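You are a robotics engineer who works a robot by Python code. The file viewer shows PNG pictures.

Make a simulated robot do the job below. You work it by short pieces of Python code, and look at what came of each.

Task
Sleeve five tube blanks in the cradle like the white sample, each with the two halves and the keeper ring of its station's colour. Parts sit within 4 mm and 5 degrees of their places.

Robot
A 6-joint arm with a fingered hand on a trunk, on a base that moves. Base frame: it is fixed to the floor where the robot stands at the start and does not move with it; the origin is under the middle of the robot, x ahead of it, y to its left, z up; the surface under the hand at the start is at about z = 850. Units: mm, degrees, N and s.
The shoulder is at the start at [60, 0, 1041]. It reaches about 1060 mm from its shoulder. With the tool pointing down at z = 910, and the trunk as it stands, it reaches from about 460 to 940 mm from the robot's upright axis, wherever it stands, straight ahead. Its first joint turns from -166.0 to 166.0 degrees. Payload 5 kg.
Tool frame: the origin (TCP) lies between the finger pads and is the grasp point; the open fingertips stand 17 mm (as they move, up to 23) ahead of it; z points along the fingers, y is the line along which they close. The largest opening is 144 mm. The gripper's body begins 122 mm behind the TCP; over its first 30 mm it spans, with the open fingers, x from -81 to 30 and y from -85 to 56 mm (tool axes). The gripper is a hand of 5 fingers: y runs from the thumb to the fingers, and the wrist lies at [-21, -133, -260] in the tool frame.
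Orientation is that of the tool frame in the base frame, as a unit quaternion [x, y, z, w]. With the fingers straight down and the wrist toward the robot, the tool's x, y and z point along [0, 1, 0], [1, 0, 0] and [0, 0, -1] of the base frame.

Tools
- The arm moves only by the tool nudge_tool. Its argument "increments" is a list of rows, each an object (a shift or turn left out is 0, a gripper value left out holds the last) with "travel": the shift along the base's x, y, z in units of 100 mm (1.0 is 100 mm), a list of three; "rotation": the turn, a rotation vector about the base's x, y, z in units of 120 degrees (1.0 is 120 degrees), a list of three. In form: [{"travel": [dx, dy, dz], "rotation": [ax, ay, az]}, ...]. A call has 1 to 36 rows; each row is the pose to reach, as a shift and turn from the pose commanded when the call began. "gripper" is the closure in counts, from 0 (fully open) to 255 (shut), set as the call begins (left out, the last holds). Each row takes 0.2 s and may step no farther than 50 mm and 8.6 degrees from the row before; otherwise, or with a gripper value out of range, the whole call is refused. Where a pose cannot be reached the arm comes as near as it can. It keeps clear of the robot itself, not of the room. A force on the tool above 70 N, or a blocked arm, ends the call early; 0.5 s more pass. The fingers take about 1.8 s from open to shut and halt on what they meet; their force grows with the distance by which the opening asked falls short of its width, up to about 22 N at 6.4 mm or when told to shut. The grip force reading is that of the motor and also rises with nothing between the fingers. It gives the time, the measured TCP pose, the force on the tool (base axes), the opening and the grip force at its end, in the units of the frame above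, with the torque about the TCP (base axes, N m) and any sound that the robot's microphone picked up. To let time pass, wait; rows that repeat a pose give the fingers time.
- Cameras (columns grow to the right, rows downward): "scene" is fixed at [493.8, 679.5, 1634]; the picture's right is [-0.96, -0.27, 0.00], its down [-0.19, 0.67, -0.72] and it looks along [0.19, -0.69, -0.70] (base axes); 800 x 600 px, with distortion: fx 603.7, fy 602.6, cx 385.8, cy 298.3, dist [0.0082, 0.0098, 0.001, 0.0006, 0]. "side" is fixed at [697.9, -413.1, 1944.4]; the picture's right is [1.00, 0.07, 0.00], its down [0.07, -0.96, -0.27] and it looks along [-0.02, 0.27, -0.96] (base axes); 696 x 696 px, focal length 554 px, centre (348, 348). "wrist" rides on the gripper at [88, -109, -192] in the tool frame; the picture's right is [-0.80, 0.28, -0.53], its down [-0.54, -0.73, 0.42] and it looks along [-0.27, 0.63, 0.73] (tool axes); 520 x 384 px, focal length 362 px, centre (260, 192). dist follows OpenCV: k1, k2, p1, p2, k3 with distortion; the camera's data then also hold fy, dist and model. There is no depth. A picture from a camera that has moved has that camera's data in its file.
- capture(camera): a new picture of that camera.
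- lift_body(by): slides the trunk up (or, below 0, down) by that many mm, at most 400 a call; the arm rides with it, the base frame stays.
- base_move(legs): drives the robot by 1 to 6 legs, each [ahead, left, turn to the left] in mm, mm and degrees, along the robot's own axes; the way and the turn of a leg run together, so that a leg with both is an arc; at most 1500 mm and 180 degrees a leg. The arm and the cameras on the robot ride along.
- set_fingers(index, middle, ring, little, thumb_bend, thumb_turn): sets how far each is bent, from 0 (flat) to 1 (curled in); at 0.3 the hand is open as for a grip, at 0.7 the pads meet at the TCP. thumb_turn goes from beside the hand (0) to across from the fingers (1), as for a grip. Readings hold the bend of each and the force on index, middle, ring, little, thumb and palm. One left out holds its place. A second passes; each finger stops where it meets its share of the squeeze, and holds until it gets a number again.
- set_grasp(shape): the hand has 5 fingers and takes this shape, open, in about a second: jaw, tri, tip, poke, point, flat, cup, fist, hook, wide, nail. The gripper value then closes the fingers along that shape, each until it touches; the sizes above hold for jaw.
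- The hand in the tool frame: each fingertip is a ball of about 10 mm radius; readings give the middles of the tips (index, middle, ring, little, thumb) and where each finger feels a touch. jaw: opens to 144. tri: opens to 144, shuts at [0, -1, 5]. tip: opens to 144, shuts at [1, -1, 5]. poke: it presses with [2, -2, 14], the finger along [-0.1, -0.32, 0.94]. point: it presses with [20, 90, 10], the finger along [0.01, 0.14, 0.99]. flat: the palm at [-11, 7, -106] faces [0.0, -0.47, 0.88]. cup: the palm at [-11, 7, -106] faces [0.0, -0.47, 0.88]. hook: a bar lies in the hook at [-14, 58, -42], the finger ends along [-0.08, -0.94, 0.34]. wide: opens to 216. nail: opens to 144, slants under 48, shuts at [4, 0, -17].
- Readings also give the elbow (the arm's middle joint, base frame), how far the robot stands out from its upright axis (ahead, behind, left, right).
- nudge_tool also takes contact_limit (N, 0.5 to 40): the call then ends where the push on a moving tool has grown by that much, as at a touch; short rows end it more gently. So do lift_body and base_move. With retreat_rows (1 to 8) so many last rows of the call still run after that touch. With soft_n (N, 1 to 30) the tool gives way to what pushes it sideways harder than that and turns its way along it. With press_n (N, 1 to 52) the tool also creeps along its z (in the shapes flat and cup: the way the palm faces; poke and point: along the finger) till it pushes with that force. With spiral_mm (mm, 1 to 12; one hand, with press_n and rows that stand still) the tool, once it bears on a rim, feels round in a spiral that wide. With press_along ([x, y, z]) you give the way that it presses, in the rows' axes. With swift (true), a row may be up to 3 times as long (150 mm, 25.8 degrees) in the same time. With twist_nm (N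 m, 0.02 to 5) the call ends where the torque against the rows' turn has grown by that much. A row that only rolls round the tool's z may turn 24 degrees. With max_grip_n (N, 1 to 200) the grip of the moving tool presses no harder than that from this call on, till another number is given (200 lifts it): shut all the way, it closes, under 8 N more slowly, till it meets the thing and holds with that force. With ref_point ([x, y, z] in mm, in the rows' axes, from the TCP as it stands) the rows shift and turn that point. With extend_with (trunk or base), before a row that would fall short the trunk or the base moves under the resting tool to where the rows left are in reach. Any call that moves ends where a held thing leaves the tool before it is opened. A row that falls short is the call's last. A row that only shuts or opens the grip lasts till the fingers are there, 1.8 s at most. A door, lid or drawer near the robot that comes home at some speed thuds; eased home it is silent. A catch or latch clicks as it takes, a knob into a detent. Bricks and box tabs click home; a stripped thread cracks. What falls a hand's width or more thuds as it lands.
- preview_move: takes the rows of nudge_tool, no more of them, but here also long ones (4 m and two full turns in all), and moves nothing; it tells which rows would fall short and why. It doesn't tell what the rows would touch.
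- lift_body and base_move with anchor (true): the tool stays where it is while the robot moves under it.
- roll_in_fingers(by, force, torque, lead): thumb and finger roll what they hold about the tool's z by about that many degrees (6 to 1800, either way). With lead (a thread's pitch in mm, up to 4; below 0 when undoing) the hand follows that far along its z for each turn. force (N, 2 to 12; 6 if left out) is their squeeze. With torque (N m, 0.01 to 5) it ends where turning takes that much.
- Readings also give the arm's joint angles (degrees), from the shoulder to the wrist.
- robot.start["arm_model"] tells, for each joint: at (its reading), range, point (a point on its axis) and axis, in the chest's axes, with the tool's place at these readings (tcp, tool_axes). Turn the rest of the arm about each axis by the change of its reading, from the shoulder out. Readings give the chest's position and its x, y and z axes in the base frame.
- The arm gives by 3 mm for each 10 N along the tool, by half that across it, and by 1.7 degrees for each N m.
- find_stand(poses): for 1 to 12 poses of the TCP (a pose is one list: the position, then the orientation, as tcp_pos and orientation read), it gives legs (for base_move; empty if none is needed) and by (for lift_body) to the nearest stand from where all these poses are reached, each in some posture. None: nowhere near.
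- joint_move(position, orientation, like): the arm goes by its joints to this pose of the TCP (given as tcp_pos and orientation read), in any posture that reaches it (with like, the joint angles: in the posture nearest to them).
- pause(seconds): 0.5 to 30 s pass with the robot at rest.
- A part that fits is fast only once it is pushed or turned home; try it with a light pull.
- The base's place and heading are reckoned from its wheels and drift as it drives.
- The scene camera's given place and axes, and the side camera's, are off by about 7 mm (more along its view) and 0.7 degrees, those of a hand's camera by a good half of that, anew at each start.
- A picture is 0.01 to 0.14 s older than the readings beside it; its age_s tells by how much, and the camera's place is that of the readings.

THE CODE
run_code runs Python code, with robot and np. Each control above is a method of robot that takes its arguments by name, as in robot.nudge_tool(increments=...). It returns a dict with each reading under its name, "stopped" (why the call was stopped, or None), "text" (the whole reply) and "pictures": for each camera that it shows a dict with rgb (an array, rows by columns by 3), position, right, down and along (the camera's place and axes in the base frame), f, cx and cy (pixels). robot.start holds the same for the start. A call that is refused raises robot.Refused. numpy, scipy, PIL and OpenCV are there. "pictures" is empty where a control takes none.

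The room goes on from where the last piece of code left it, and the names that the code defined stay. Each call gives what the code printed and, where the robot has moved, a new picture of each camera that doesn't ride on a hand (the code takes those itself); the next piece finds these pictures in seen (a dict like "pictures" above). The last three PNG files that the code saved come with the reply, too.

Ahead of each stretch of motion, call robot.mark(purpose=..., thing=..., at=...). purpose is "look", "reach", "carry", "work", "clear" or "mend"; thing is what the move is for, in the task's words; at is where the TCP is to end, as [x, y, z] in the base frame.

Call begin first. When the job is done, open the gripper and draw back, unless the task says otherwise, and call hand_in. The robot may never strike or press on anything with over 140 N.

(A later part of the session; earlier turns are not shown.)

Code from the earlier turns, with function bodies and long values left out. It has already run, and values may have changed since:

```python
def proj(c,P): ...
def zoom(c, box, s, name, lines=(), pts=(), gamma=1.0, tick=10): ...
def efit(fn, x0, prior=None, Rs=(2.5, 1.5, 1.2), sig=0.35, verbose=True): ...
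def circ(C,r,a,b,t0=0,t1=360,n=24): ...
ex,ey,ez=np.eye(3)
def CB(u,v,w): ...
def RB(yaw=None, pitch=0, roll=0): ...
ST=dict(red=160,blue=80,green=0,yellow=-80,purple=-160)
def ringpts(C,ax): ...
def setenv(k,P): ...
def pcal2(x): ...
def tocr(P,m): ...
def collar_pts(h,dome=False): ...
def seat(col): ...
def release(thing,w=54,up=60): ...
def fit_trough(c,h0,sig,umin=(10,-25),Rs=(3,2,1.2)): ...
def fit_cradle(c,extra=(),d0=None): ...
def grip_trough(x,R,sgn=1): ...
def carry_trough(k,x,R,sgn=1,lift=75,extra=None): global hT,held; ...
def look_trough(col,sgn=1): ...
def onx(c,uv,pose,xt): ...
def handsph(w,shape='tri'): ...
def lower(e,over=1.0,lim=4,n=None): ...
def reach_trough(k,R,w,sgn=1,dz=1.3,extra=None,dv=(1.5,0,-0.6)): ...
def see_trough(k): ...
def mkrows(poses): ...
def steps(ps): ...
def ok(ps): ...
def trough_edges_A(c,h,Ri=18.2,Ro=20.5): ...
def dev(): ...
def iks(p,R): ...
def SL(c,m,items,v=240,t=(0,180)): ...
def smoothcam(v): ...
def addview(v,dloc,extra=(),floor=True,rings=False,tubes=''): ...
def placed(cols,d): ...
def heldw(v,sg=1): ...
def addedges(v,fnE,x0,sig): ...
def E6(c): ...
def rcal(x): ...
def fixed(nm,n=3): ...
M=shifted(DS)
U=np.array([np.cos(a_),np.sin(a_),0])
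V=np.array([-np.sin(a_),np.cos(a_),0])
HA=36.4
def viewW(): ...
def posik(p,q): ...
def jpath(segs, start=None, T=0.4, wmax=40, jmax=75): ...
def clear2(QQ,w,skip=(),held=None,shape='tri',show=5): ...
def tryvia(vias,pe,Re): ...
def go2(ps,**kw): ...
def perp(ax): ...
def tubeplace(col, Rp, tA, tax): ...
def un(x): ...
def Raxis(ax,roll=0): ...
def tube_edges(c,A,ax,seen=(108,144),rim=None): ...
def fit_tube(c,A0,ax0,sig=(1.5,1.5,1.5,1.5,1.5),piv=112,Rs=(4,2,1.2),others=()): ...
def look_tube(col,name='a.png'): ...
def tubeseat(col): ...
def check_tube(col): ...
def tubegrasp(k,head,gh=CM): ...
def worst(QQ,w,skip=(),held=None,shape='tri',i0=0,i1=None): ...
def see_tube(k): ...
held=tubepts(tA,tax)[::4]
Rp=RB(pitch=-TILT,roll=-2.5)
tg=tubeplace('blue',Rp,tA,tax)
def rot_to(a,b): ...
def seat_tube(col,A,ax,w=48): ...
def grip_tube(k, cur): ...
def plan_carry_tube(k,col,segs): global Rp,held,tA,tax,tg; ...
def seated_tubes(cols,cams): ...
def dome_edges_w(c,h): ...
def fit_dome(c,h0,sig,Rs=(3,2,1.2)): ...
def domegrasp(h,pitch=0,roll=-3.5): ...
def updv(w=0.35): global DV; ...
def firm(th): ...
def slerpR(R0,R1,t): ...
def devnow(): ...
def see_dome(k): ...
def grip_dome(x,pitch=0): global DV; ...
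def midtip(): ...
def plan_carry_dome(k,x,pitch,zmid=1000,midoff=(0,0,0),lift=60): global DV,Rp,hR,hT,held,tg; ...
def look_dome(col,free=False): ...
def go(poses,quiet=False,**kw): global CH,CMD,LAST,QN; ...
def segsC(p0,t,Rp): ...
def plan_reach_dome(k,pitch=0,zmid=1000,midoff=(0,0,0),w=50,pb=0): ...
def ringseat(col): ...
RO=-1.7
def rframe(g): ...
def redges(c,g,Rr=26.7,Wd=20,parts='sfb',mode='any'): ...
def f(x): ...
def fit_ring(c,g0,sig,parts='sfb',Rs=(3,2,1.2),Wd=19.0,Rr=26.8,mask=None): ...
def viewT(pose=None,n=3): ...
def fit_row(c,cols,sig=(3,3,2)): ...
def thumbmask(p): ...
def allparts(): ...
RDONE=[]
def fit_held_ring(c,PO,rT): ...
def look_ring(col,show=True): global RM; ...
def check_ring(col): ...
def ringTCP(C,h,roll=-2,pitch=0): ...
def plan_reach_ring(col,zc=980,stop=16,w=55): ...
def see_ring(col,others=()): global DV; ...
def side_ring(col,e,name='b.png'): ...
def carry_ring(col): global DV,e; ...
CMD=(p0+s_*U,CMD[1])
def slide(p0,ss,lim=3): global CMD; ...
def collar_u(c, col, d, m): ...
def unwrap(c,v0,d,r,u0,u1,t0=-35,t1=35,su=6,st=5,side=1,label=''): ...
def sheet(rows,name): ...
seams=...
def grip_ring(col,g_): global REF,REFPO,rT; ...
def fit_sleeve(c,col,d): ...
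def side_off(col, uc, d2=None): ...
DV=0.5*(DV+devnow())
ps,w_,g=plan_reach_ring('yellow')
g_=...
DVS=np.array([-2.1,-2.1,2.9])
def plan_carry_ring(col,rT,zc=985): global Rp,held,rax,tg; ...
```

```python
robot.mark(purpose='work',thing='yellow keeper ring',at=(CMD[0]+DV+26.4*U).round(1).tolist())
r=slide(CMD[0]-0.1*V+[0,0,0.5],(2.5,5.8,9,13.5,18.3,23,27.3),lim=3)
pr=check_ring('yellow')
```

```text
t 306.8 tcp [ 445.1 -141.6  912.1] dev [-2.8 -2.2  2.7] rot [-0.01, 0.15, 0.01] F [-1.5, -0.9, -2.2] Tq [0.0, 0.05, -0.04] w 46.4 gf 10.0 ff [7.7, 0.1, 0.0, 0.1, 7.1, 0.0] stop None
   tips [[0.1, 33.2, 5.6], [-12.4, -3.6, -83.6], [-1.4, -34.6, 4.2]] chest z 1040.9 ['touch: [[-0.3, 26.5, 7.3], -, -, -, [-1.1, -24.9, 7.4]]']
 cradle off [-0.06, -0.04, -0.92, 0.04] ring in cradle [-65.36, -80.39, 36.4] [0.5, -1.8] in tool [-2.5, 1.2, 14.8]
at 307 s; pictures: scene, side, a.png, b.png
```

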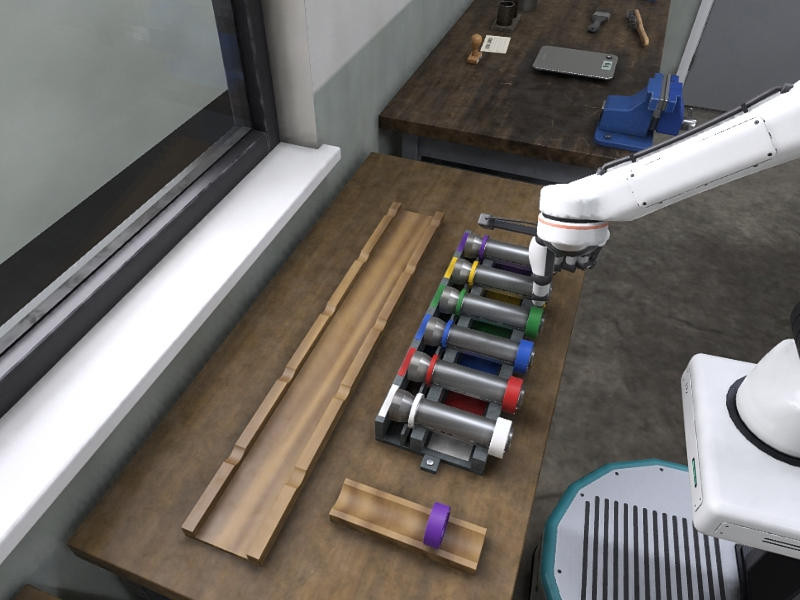

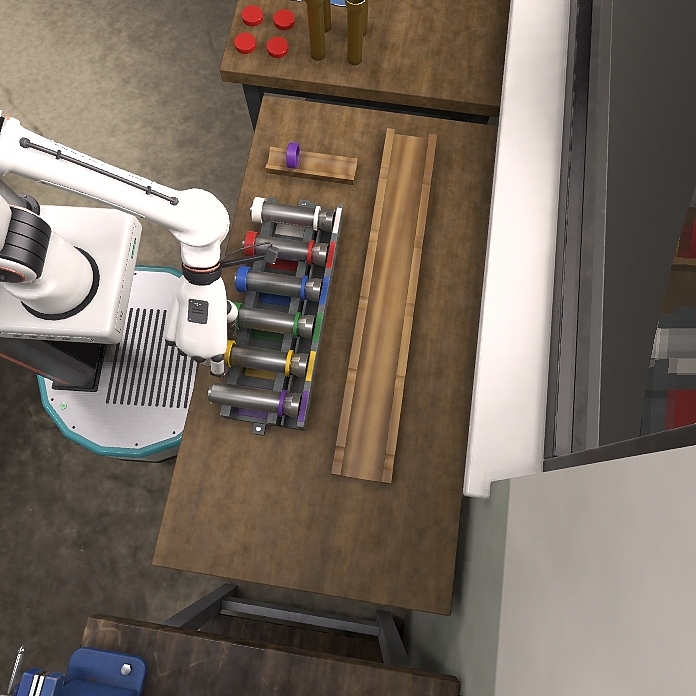

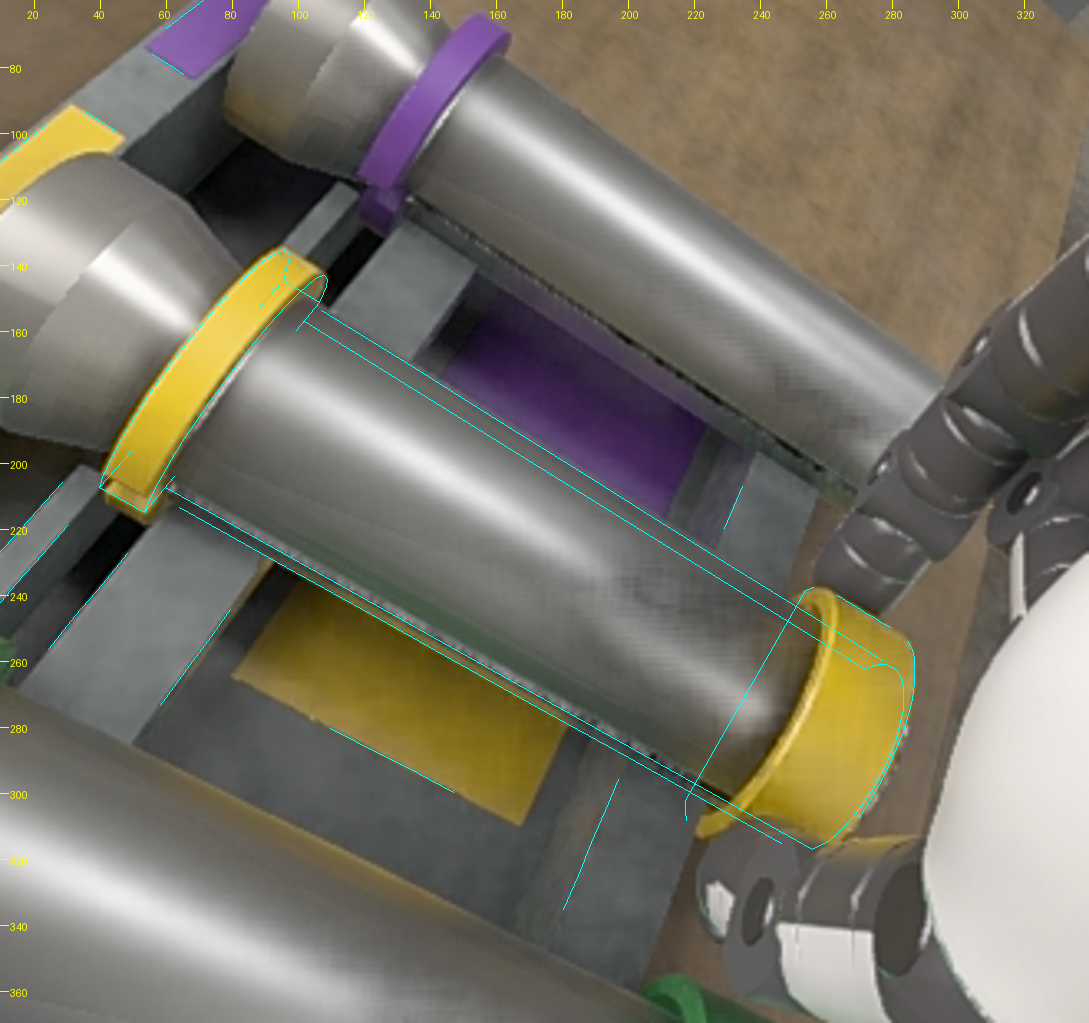

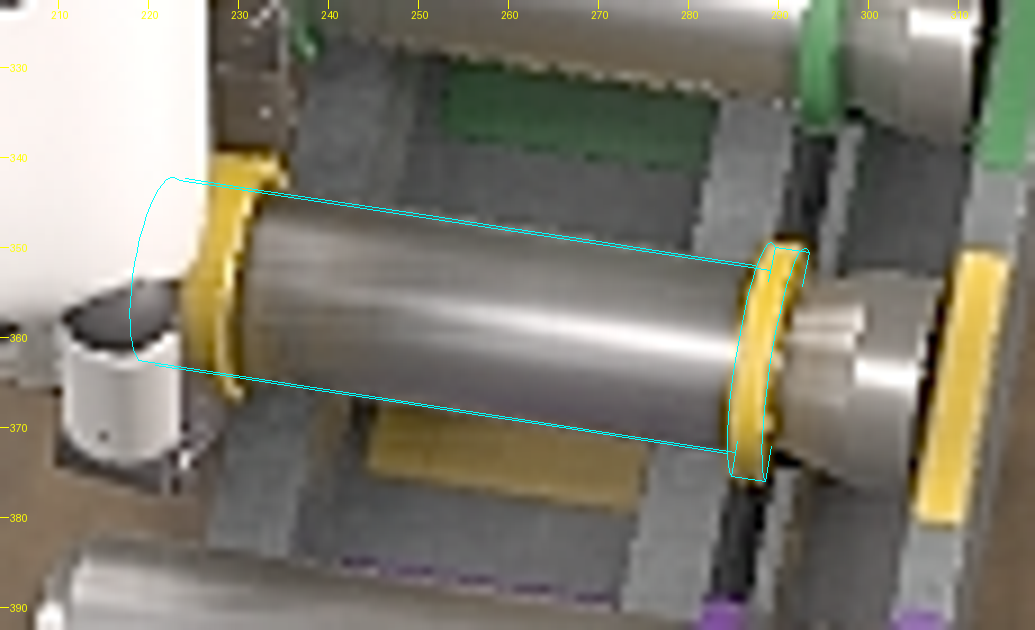

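```python
r=release('yellow keeper ring',w=55)
check_ring('yellow');RDONE.append('yellow');setenv('Ryellow',ringpts(ringseat('yellow'),U))
seams(['yellow','purple'],'c.png')
ps,w_,g=plan_reach_ring('purple')
if w_>8 and ok(ps):
    robot.mark(purpose='reach',thing='purple keeper ring',at=g.round(1).tolist())
    r=go2(ps);g_=see_ring('purple')
    CS2,dS2,L=seams(['sample','red','blue','green'],'b.png')
```

```text
t 308.1 tcp [ 445.1 -141.6  912.3] dev [-2.8 -2.2  2.9] rot [-0.02, 0.04, 0.01] F [0.3, -0.5, -0.1] Tq [0.02, -0.02, -0.02] w 55.8 gf 0.1 ff [0.1, 0.0, 0.1, 0.0, 0.0, 0.1] stop None
   tips [[0.3, 37.1, 5.6], [-11.7, -6.3, -71.3], [-0.2, -38.7, 3.8]] chest z 1041.0 []
 cradle off [-0.08, -0.12, -1.29, -0.01] ring in cradle [-64.83, -80.45, 36.4] [-0.0, -1.9] in tool [-2.0, 1.3, 15.2]
 cradle [-0.1 -0.1 -1.3 -0. ] cam [ 27.  32. 238.]
 rows 17 q min [-45.  -4.  70. -69.  75.  93.] max [ -0.  41. 129. -64. 127. 101.] | near: [('Ryellow', (-1.1, 0.0, [1.0, 37.0, 6.0])), ('Rgreen', (2.1, 0.0, [0.0, -44.0, -8.0])), ('Rpurple', (4.7, 16.0, [1.0, 37.0, 6.0])), ('Dyellow', (4.9, 0.0, [1.0, 37.0, 6.0])), ('Tyellow', (7.4, 0.0, [1.0, 37.0, 6.0])), ('tube_yellow', (8.0, 0.0, [1.0, 37.0, 6.0])), ('Dgreen', (8.1, 0.0, [0.0, -41.0, -2.0]))]
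 worst 22.8
  every row is in reach (np.float64(44.1), np.float64(0.07))
 t 312.5 tcp [529.7 321.4 916.7] dev [-2.2 -2.   0.6] rot [-0.02, 0.04, 0.01] F [-0.7, -0.5, 0.3] Tq [-0.02, 0.01, -0.03] w 55.9 gf 0.1 ff [0.0, 0.0, 0.0, 0.0, 0.1, 0.1] stop None
   tips [[0.4, 38.3, 5.1], [-11.9, -5.5, -68.5], [-0.2, -38.7, 3.8]] chest z 1040.0 []
 dev [-1.9 -2.   1.3] ring off [-0.1  0.5  0. ] in tool [0.39, -2.52, 27.42] free depth [0.8, -3.1, 26.43] [ 0.7 -0.6]
 cradle [-1.3  1.  -0.3 -0.2] cam [ 68. 500. 244.]
at 313 s; pictures: scene, side, c.png, a.png, b.png
```

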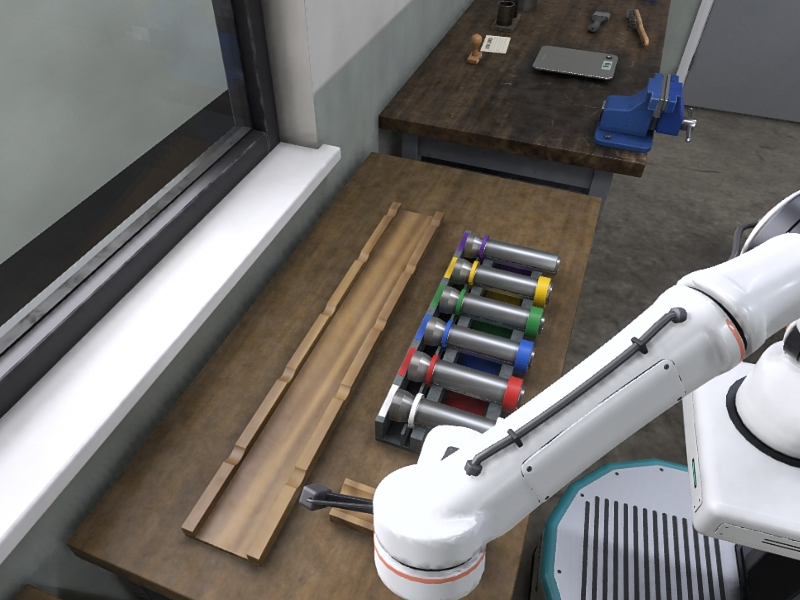

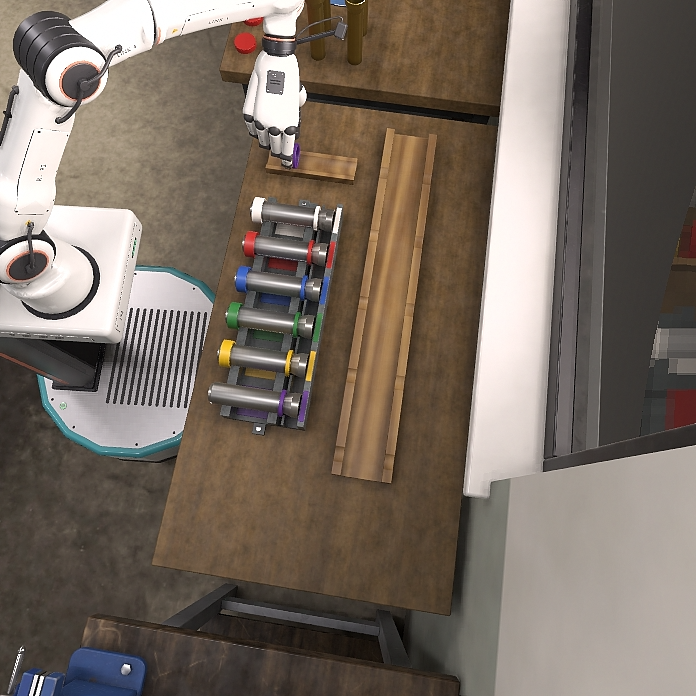

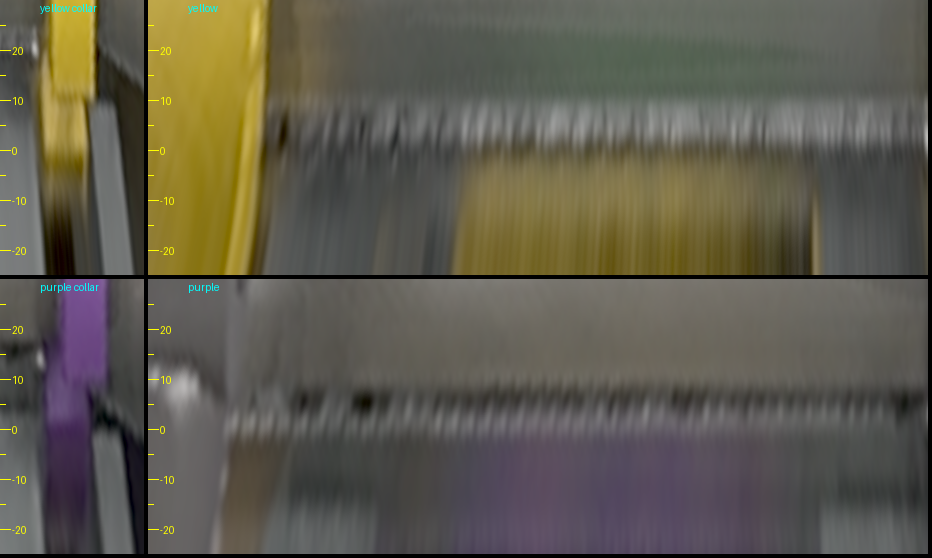

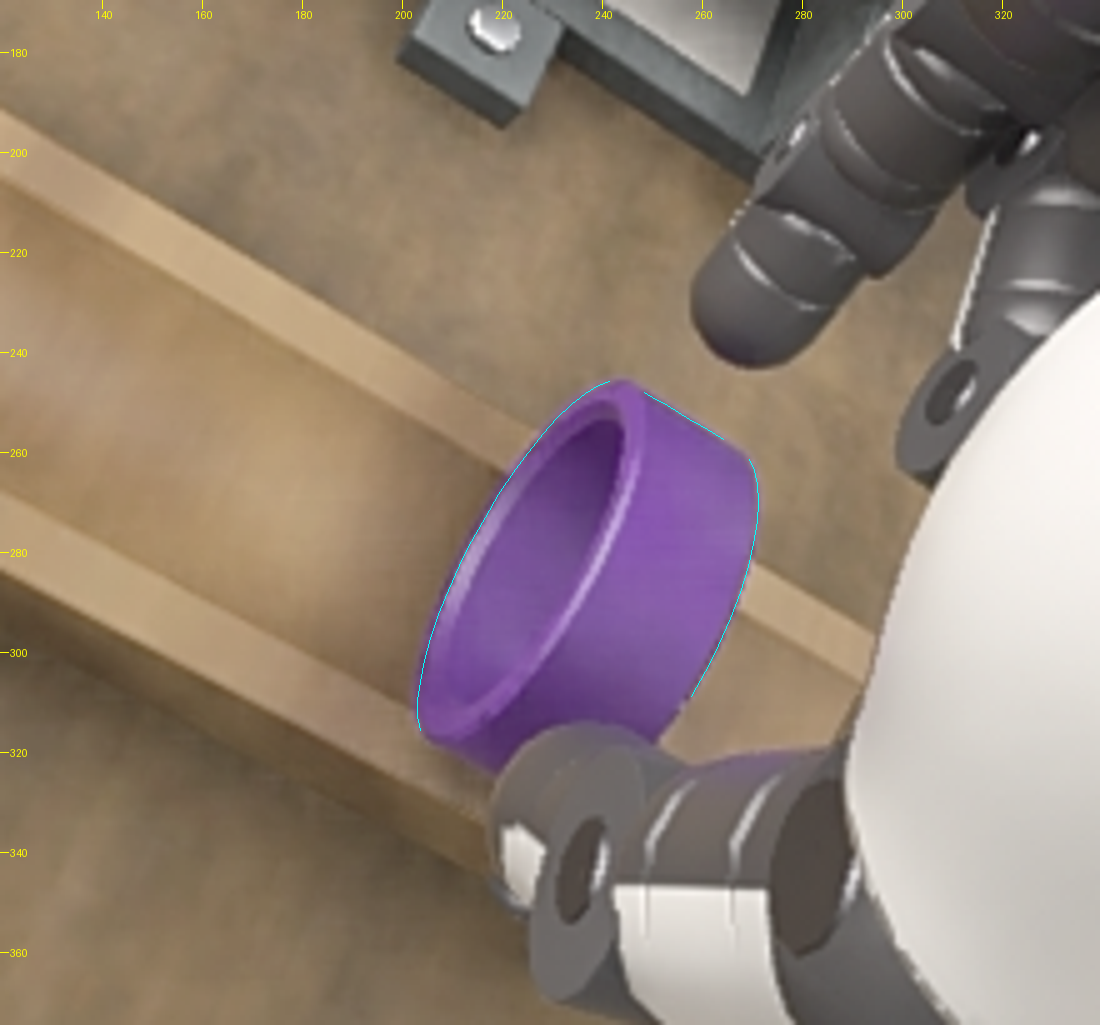

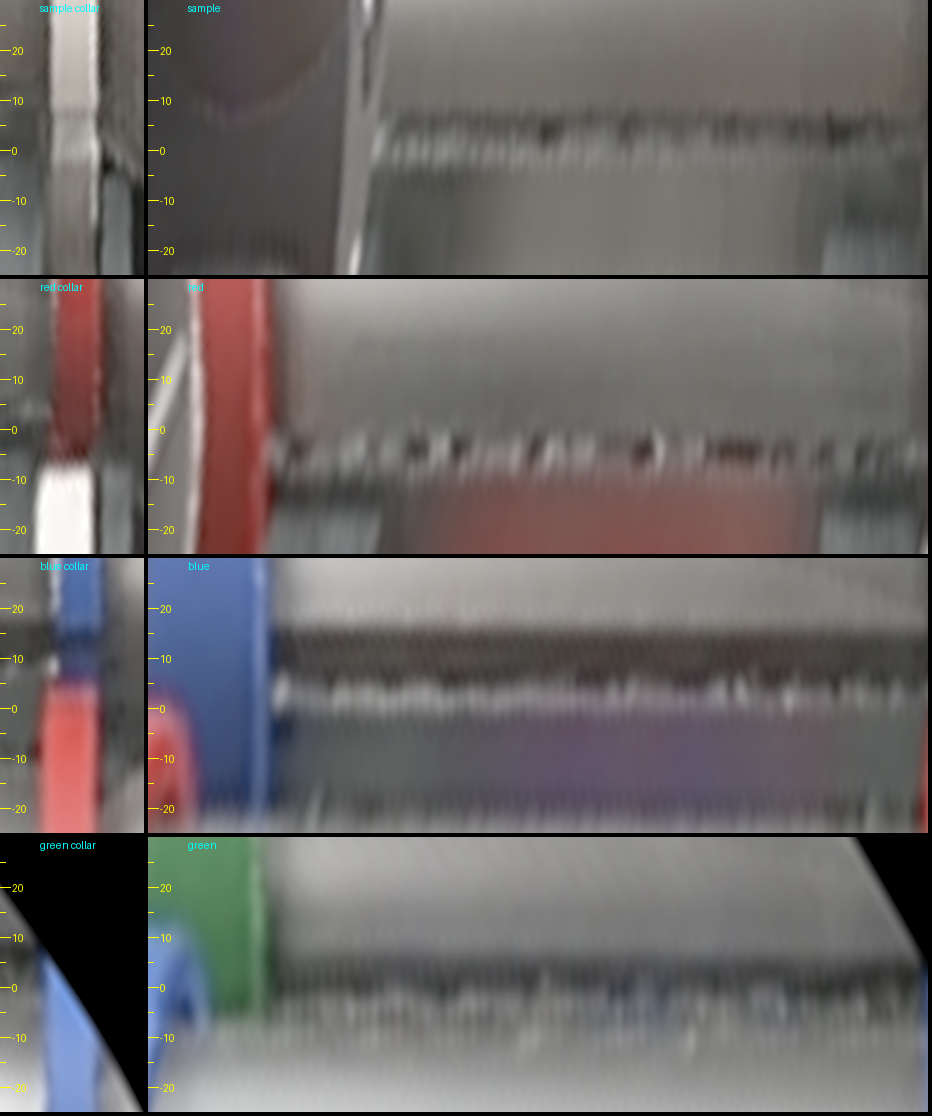

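```python
DVS=np.array([-2.4,-2.0,2.2])
if grip_ring('purple',g_): carry_ring('purple')
```

```text
t 313.3 tcp [530.1 323.  902.1] dev [-2.  -1.4  1.3] rot [-0.13, 0.16, 0.01] F [-0.2, 0.7, -0.1] Tq [0.01, -0.03, 0.01] w 59.5 gf 0.0 ff [0.1, 0.1, 0.0, 0.0, 0.1, 0.0] stop None
   tips [[0.7, 39.0, 4.3], [-11.5, -4.3, -67.2], [0.4, -40.8, 3.8]] chest z 1040.0 []
 t 315.2 tcp [529.9 323.4 902.4] dev [-2.2 -1.   1.6] rot [0.1, 0.14, 0.01] F [-1.0, 0.2, 0.5] Tq [-0.01, 0.01, 0.01] w 47.7 gf 9.7 ff [8.2, 0.1, 0.0, 0.0, 8.0, 0.1] stop None
   tips [[0.0, 33.1, 5.1], [-12.1, -4.3, -82.3], [0.3, -33.8, 4.4]] chest z 1040.0 ['touch: [[0.1, 26.2, 7.0], -, -, -, [-0.5, -26.8, 6.6]]']
 ring in tool [0.98, -0.56, 12.31] free depth [1.18, -0.86, 11.85] [ 0.5 -1. ] dev [-1.8 -1.1  2.3]
 rows 21 q min [-45. -12.  71. -70.  66.  85.] max [ 13.  41. 135. -65. 128. 101.] | near: [('held-rack', (1.8, 0.0)), ('held-Dpurple', (4.1, 20.0)), ('held-Tpurple', (4.2, 20.0)), ('held-tube_purple', (6.3, 19.5)), ('tube_purple', (6.5, 20.0, [1.0, 33.0, 6.0])), ('Dpurple', (6.8, 20.0, [1.0, 33.0, 6.0])), ('Tpurple', (7.6, 20.0, [1.0, 33.0, 6.0]))]
 worst 17.1 [[-101.4, 0.5, 25.4], [-99.7, 0.5, 9.3], [-96.1, 0.6, 2.6], [-92.6, 0.6, 1.5], [-91.3, 0.6, 1.5]]
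  every row is in reach (np.float64(46.7), np.float64(0.07))
 t 320.3 tcp [ 408.4 -218.6  911.6] dev [-2.7 -1.6  2.1] rot [0.1, 0.03, 0.01] F [0.7, 0.1, -2.3] Tq [-0.01, 0.01, 0.04] w 47.5 gf 10.1 ff [7.4, 0.0, 0.1, 0.1, 7.2, 0.0] stop None
   tips [[0.0, 33.1, 5.1], [-11.8, -3.0, -83.0], [0.3, -33.8, 4.4]] chest z 1040.8 ['touch: [[-0.5, 25.9, 7.1], -, -, -, [-0.1, -26.1, 6.6]]']
 dev [-2.4 -1.6  2.1] tips mid -0.34999999999999787
 cradle off [-0.11, -0.17, -0.38, -0.0] sleeve n,yaw,r [-0.05, -0.05] | ring in tool [1.39, -1.47, 12.28] yaw,pitch [-0.8, -2.64]
 ring from sleeve end: u -14.34 v 1.95 w 1.83 | across ray 0.82 along ray 2.54 ray 0.48 0.88
at 320 s; pictures: scene, side, c.png, a.png, b.png
```

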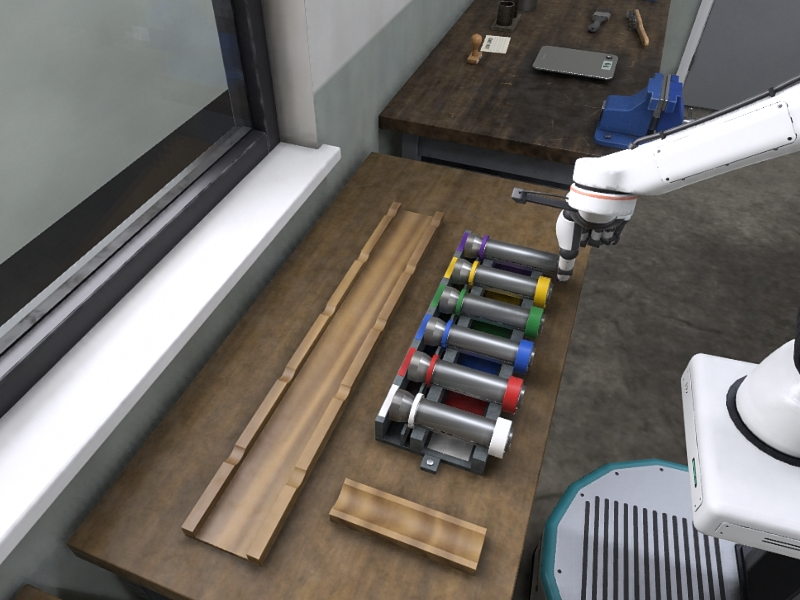

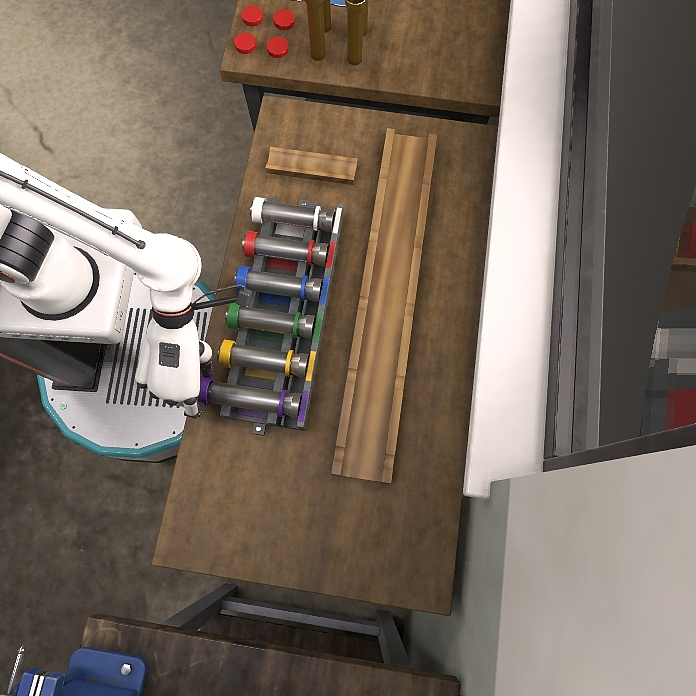

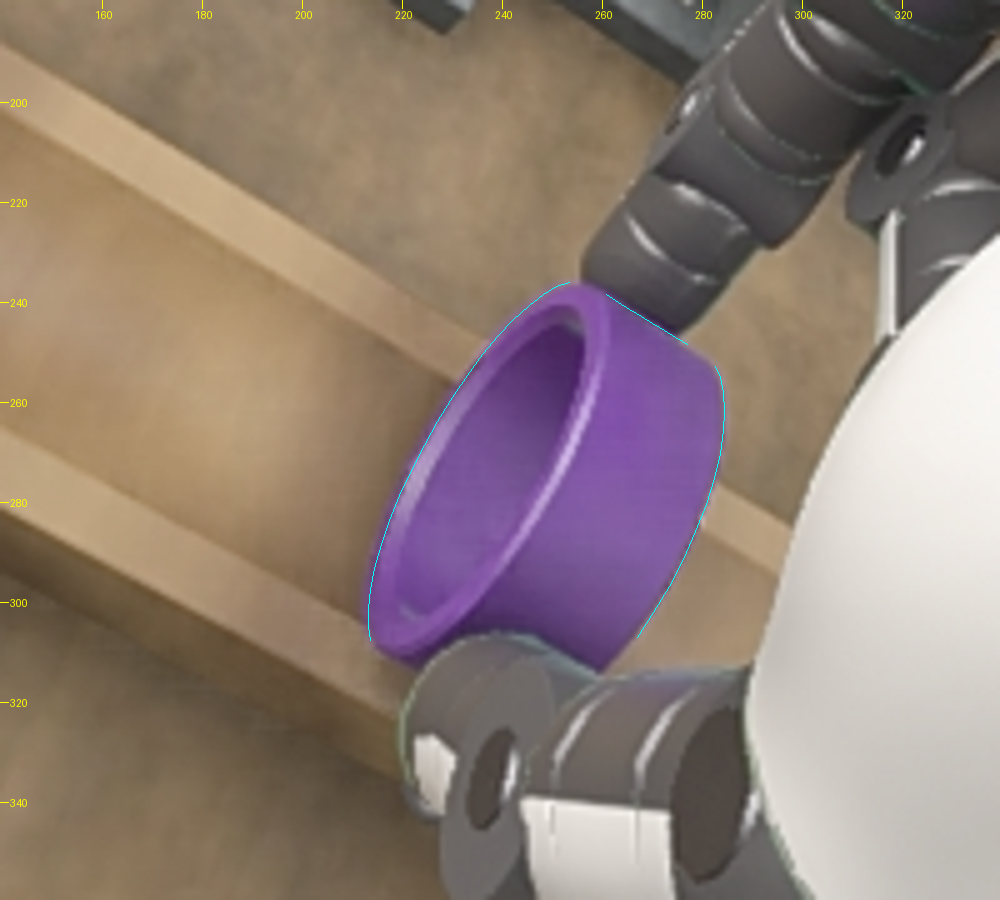

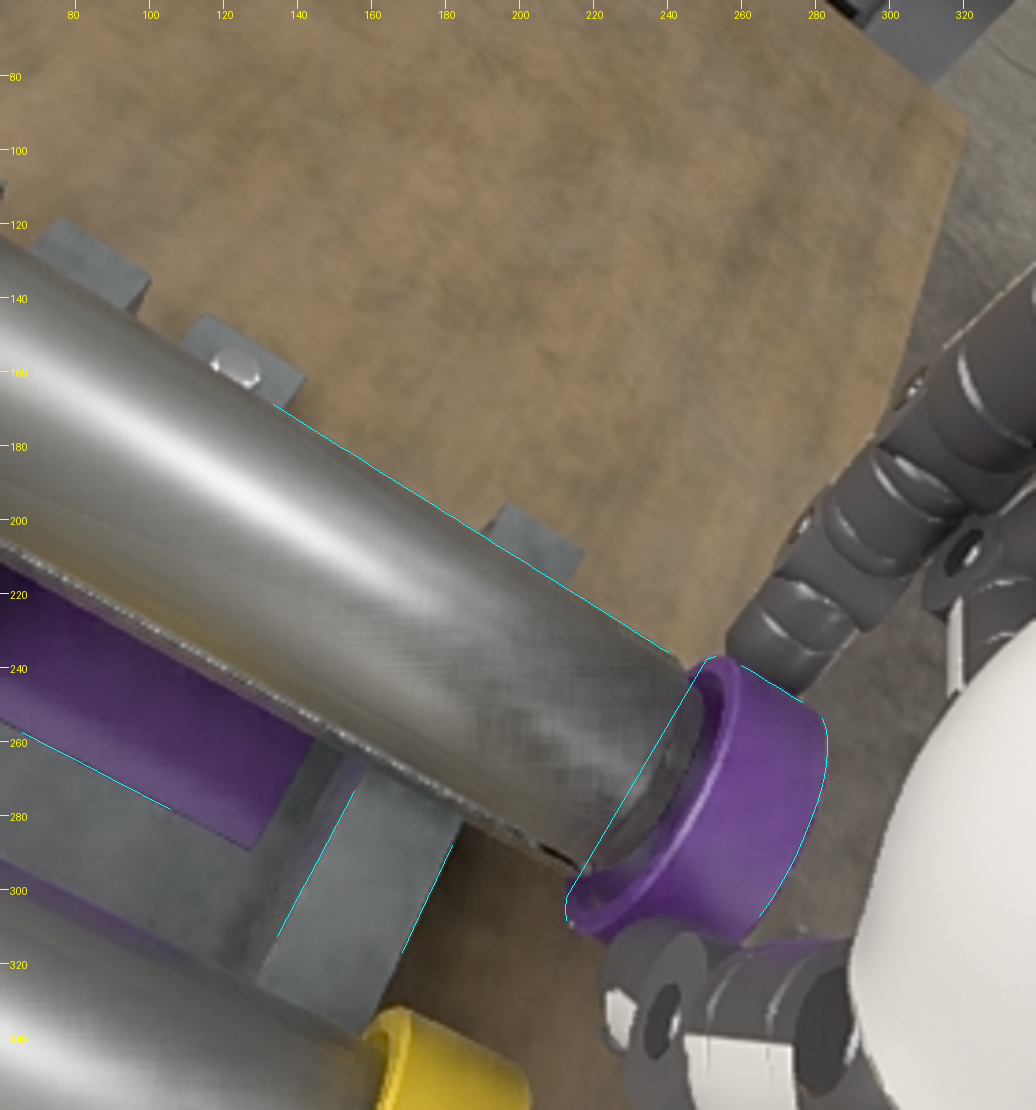

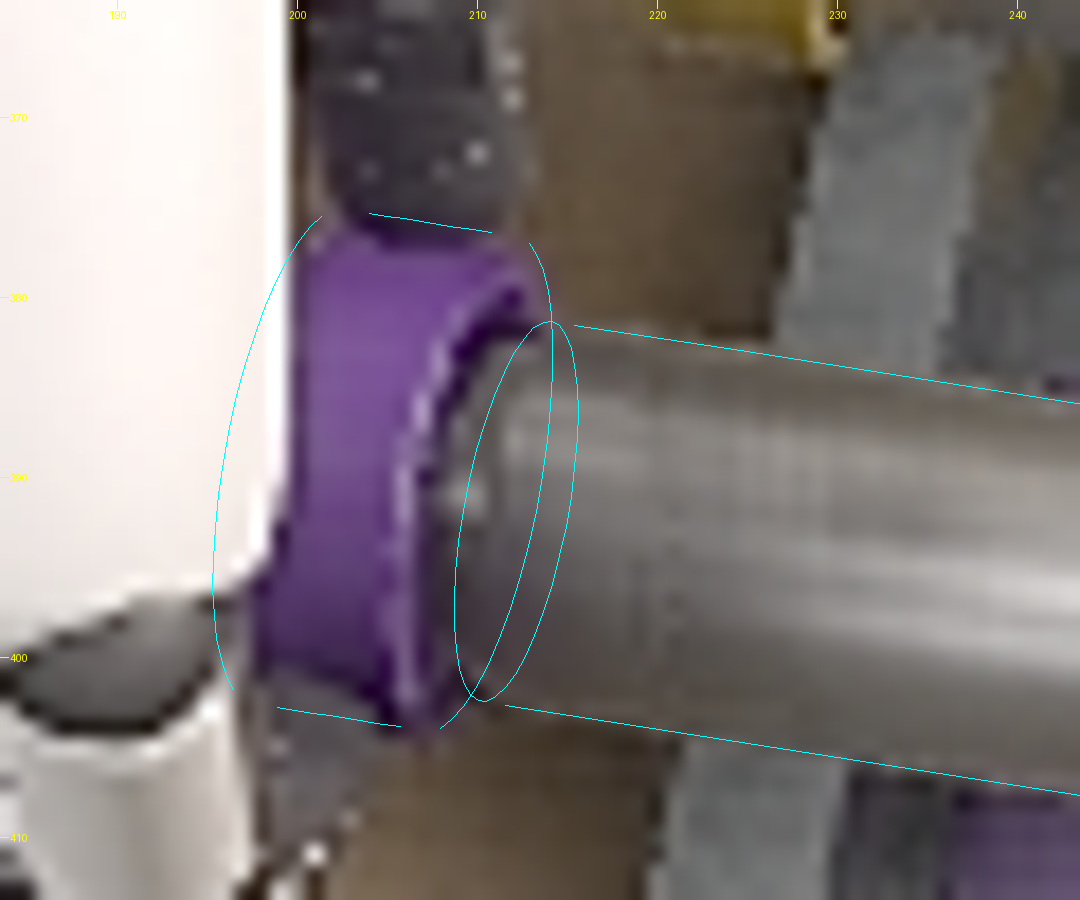

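```python
robot.mark(purpose='work',thing='purple keeper ring',at=(CMD[0]+DV+25.9*U).round(1).tolist())
r=slide(CMD[0]-0.8*V+[0,0,0.4],(2,5.2,8.5,13,17.8,22.5,26.8),lim=3)
pr=check_ring('purple')
```

```text
t 322.1 tcp [ 435.8 -222.   911.5] dev [-1.9 -1.7  1.6] rot [0.1, 0.14, 0.01] F [-1.0, 0.5, -1.0] Tq [0.03, 0.02, -0.02] w 46.6 gf 9.6 ff [7.6, 0.0, 0.0, 0.0, 7.4, 0.0] stop None
   tips [[0.0, 33.1, 5.1], [-11.8, -3.0, -83.0], [-1.6, -33.7, 4.3]] chest z 1040.9 ['touch: [[0.0, 26.4, 6.3], -, -, -, [-1.0, -25.9, 7.5]]']
 cradle off [-0.59, -0.18, -1.01, 0.05] ring in cradle [-65.2, -160.68, 36.4] [-0.2, -1.4] in tool [-0.1, 0.3, 15.2]
at 322 s; pictures: scene, side, a.png, b.png
```

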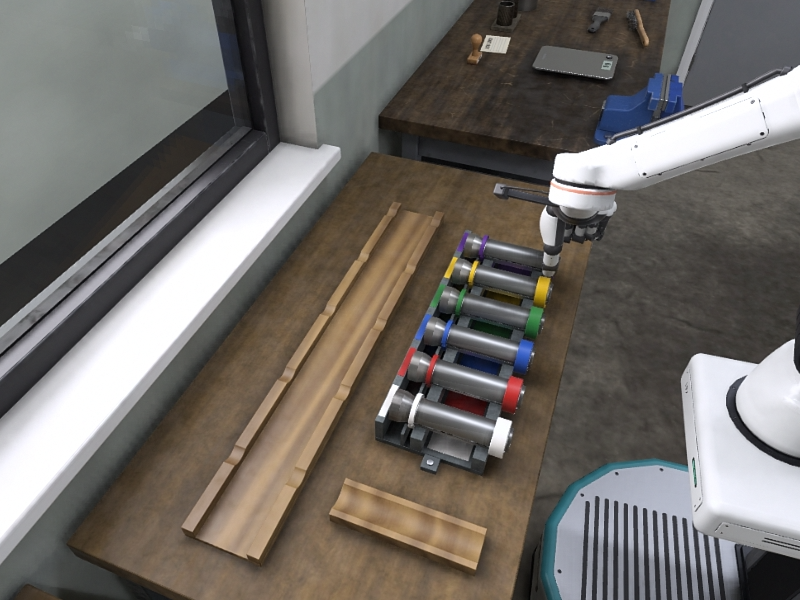

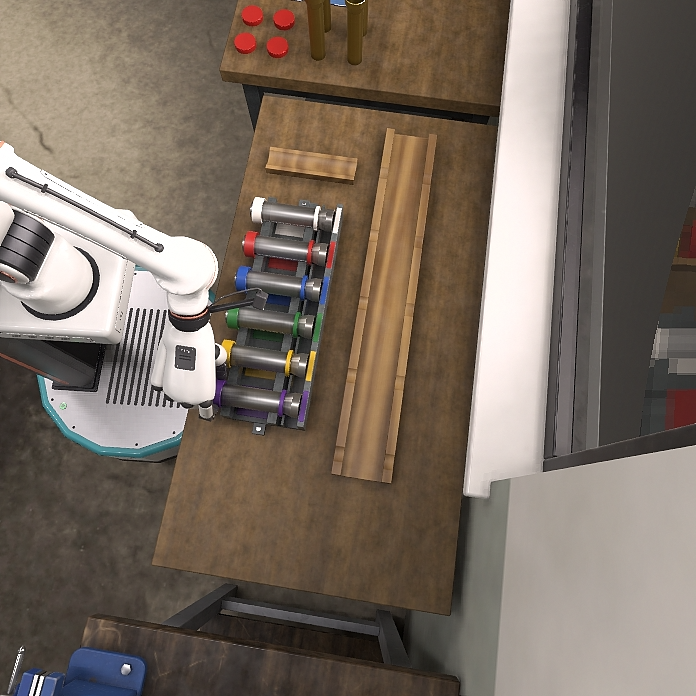

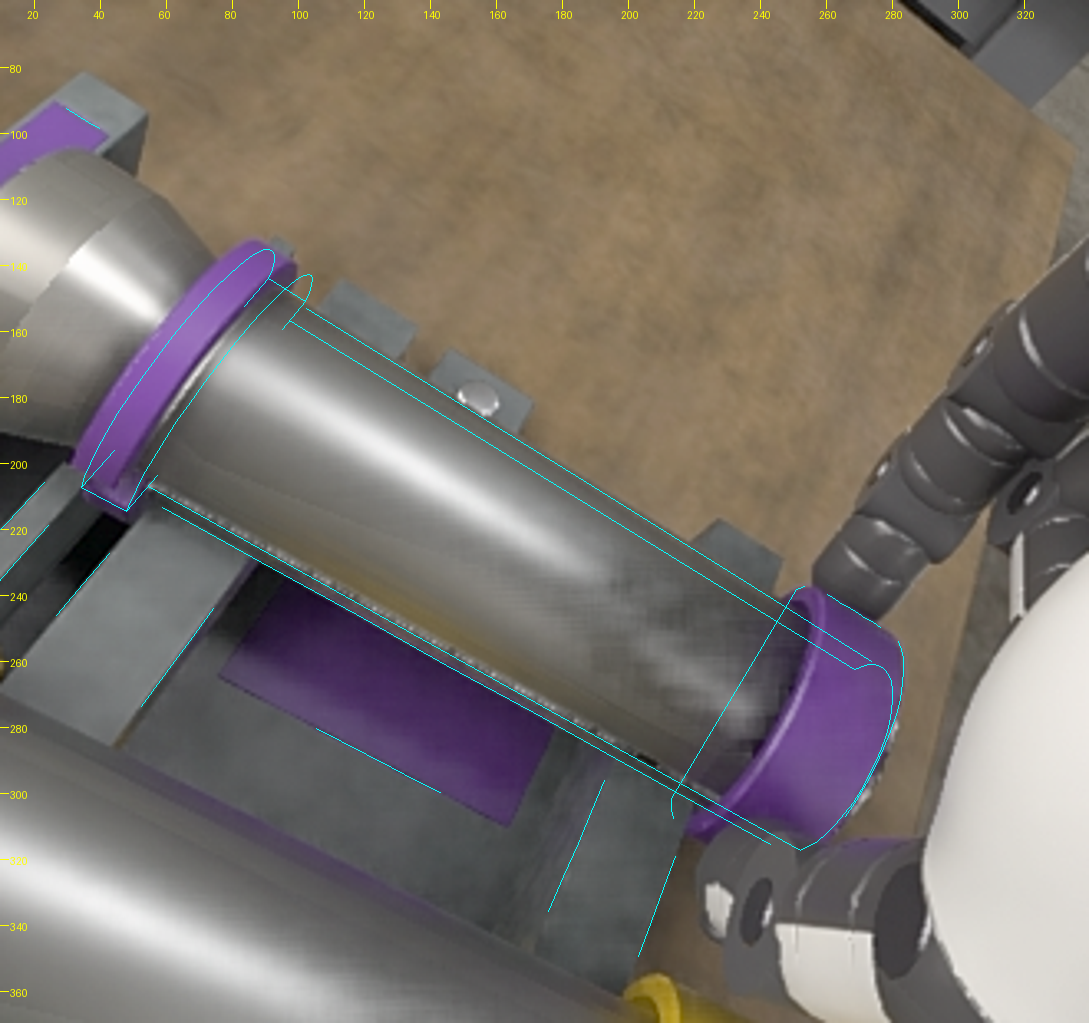

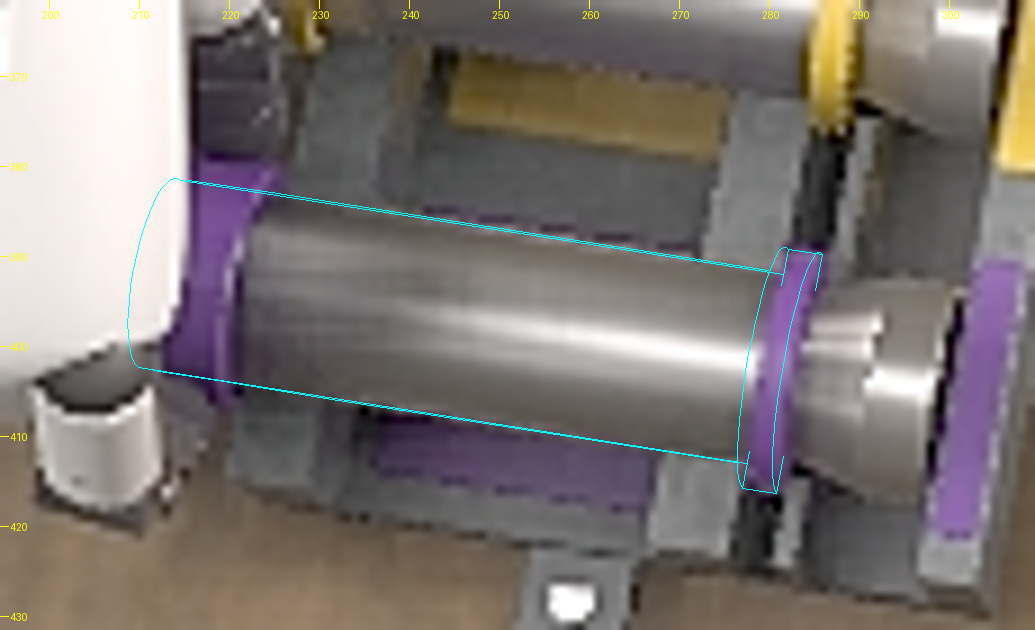

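```python
r=release('purple keeper ring',w=55)
check_ring('purple');RDONE.append('purple');setenv('Rpurple',ringpts(ringseat('purple'),U))
VV=dict(ST,sample=240)
def collar_u(c,v0,d=np.zeros(4),mode='any',starts=(0.5,2)):
    C=CB(-6.5,v0,HA)+d[:3];v_=c['position']-C;ang=np.degrees(np.arctan2(v_[2],v_@V));t0,t1=max(20,ang-55),min(160,ang+55)
    f=lambda x:[(c,circ(C+U*(62.5+x[0])+ez*x[1],26.1,V,ez,t0,t1,24),mode),(c,circ(C+U*(70+x[0])+ez*x[1],26.1,V,ez,t0,t1,24),mode)]
    return [float(round(59.75+efit(f,[u0,0],lambda x:np.array([(x[0]-u0)/3,x[1]/.1]),Rs=(1.6,1.2,1.2),verbose=False)[0][0],1)) for u0 in starts]
def flare_u(c,v0):
    C=CB(93.7,v0,HA+.3);v_=c['position']-C;ang=np.degrees(np.arctan2(v_[2],v_@V));t0,t1=max(35,ang-45),min(145,ang+45)
    f=lambda x:[(c,circ(C+U*x[0],23.6,V,ez,t0,t1,20),'any')]
    return float(round(93.7+efit(f,[0.],lambda x:x/3,Rs=(1.6,1.2,1.2),verbose=False)[0][0],1))
def audit():
    s2=fixed('scene',6);d2=fixed('side',6)
    for k in ['sample','red','blue','green','yellow','purple']:
        md='any' if k=='sample' else 'sat'
        print(k.ljust(7),'collar side',collar_u(d2,VV[k],mode=md),collar_u(d2,VV[k]),'scene',collar_u(s2,VV[k],mode=md),'| flare end side',flare_u(d2,VV[k]),'scene',flare_u(s2,VV[k]))
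    return s2,d2
s2,d2=audit()
u=proj(d2,CB(10,40,HA))[0];zoom(d2,(u[0]-85,u[1]-110,u[0]+75,u[1]+125),4.6,'b.png',gamma=.75)
_=seams(['purple'],'c.png')
```

```text
t 323.4 tcp [ 435.8 -222.   911.6] dev [-1.9 -1.7  1.7] rot [0.1, 0.03, 0.01] F [0.2, 0.4, 0.5] Tq [-0.01, -0.01, 0.0] w 54.4 gf 0.1 ff [0.0, 0.0, 0.0, 0.0, 0.1, 0.0] stop None
   tips [[0.4, 37.4, 5.9], [-11.7, -6.6, -69.9], [-0.5, -37.6, 3.4]] chest z 1040.9 []
 cradle off [-0.58, -0.4, -1.29, 0.07] ring in cradle [-65.2, -160.42, 36.4] [-0.7, -0.2] in tool [-0.0, 0.3, 15.5]
sample  collar side [59.7, 59.7] [59.7, 59.7] scene [59.6, 59.6] | flare end side 94.4 scene 94.1
red     collar side [60.5, 60.5] [60.3, 60.3] scene [60.1, 60.1] | flare end side 94.3 scene 93.8
blue    collar side [60.7, 60.7] [60.7, 60.7] scene [60.4, 60.4] | flare end side 94.9 scene 94.7
green   collar side [60.5, 60.5] [60.4, 60.4] scene [60.1, 60.1] | flare end side 94.0 scene 93.6
yellow  collar side [60.2, 60.2] [60.1, 60.1] scene [59.8, 59.8] | flare end side 95.5 scene 94.9
purple  collar side [62.1, 62.1] [62.0, 62.0] scene [61.7, 61.7] | flare end side 95.5 scene 95.3
 cradle [-0.6 -0.4 -1.3  0.1] cam [ 25. -50. 238.]
at 323 s; pictures: scene, side, a.png, b.png, c.png
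```

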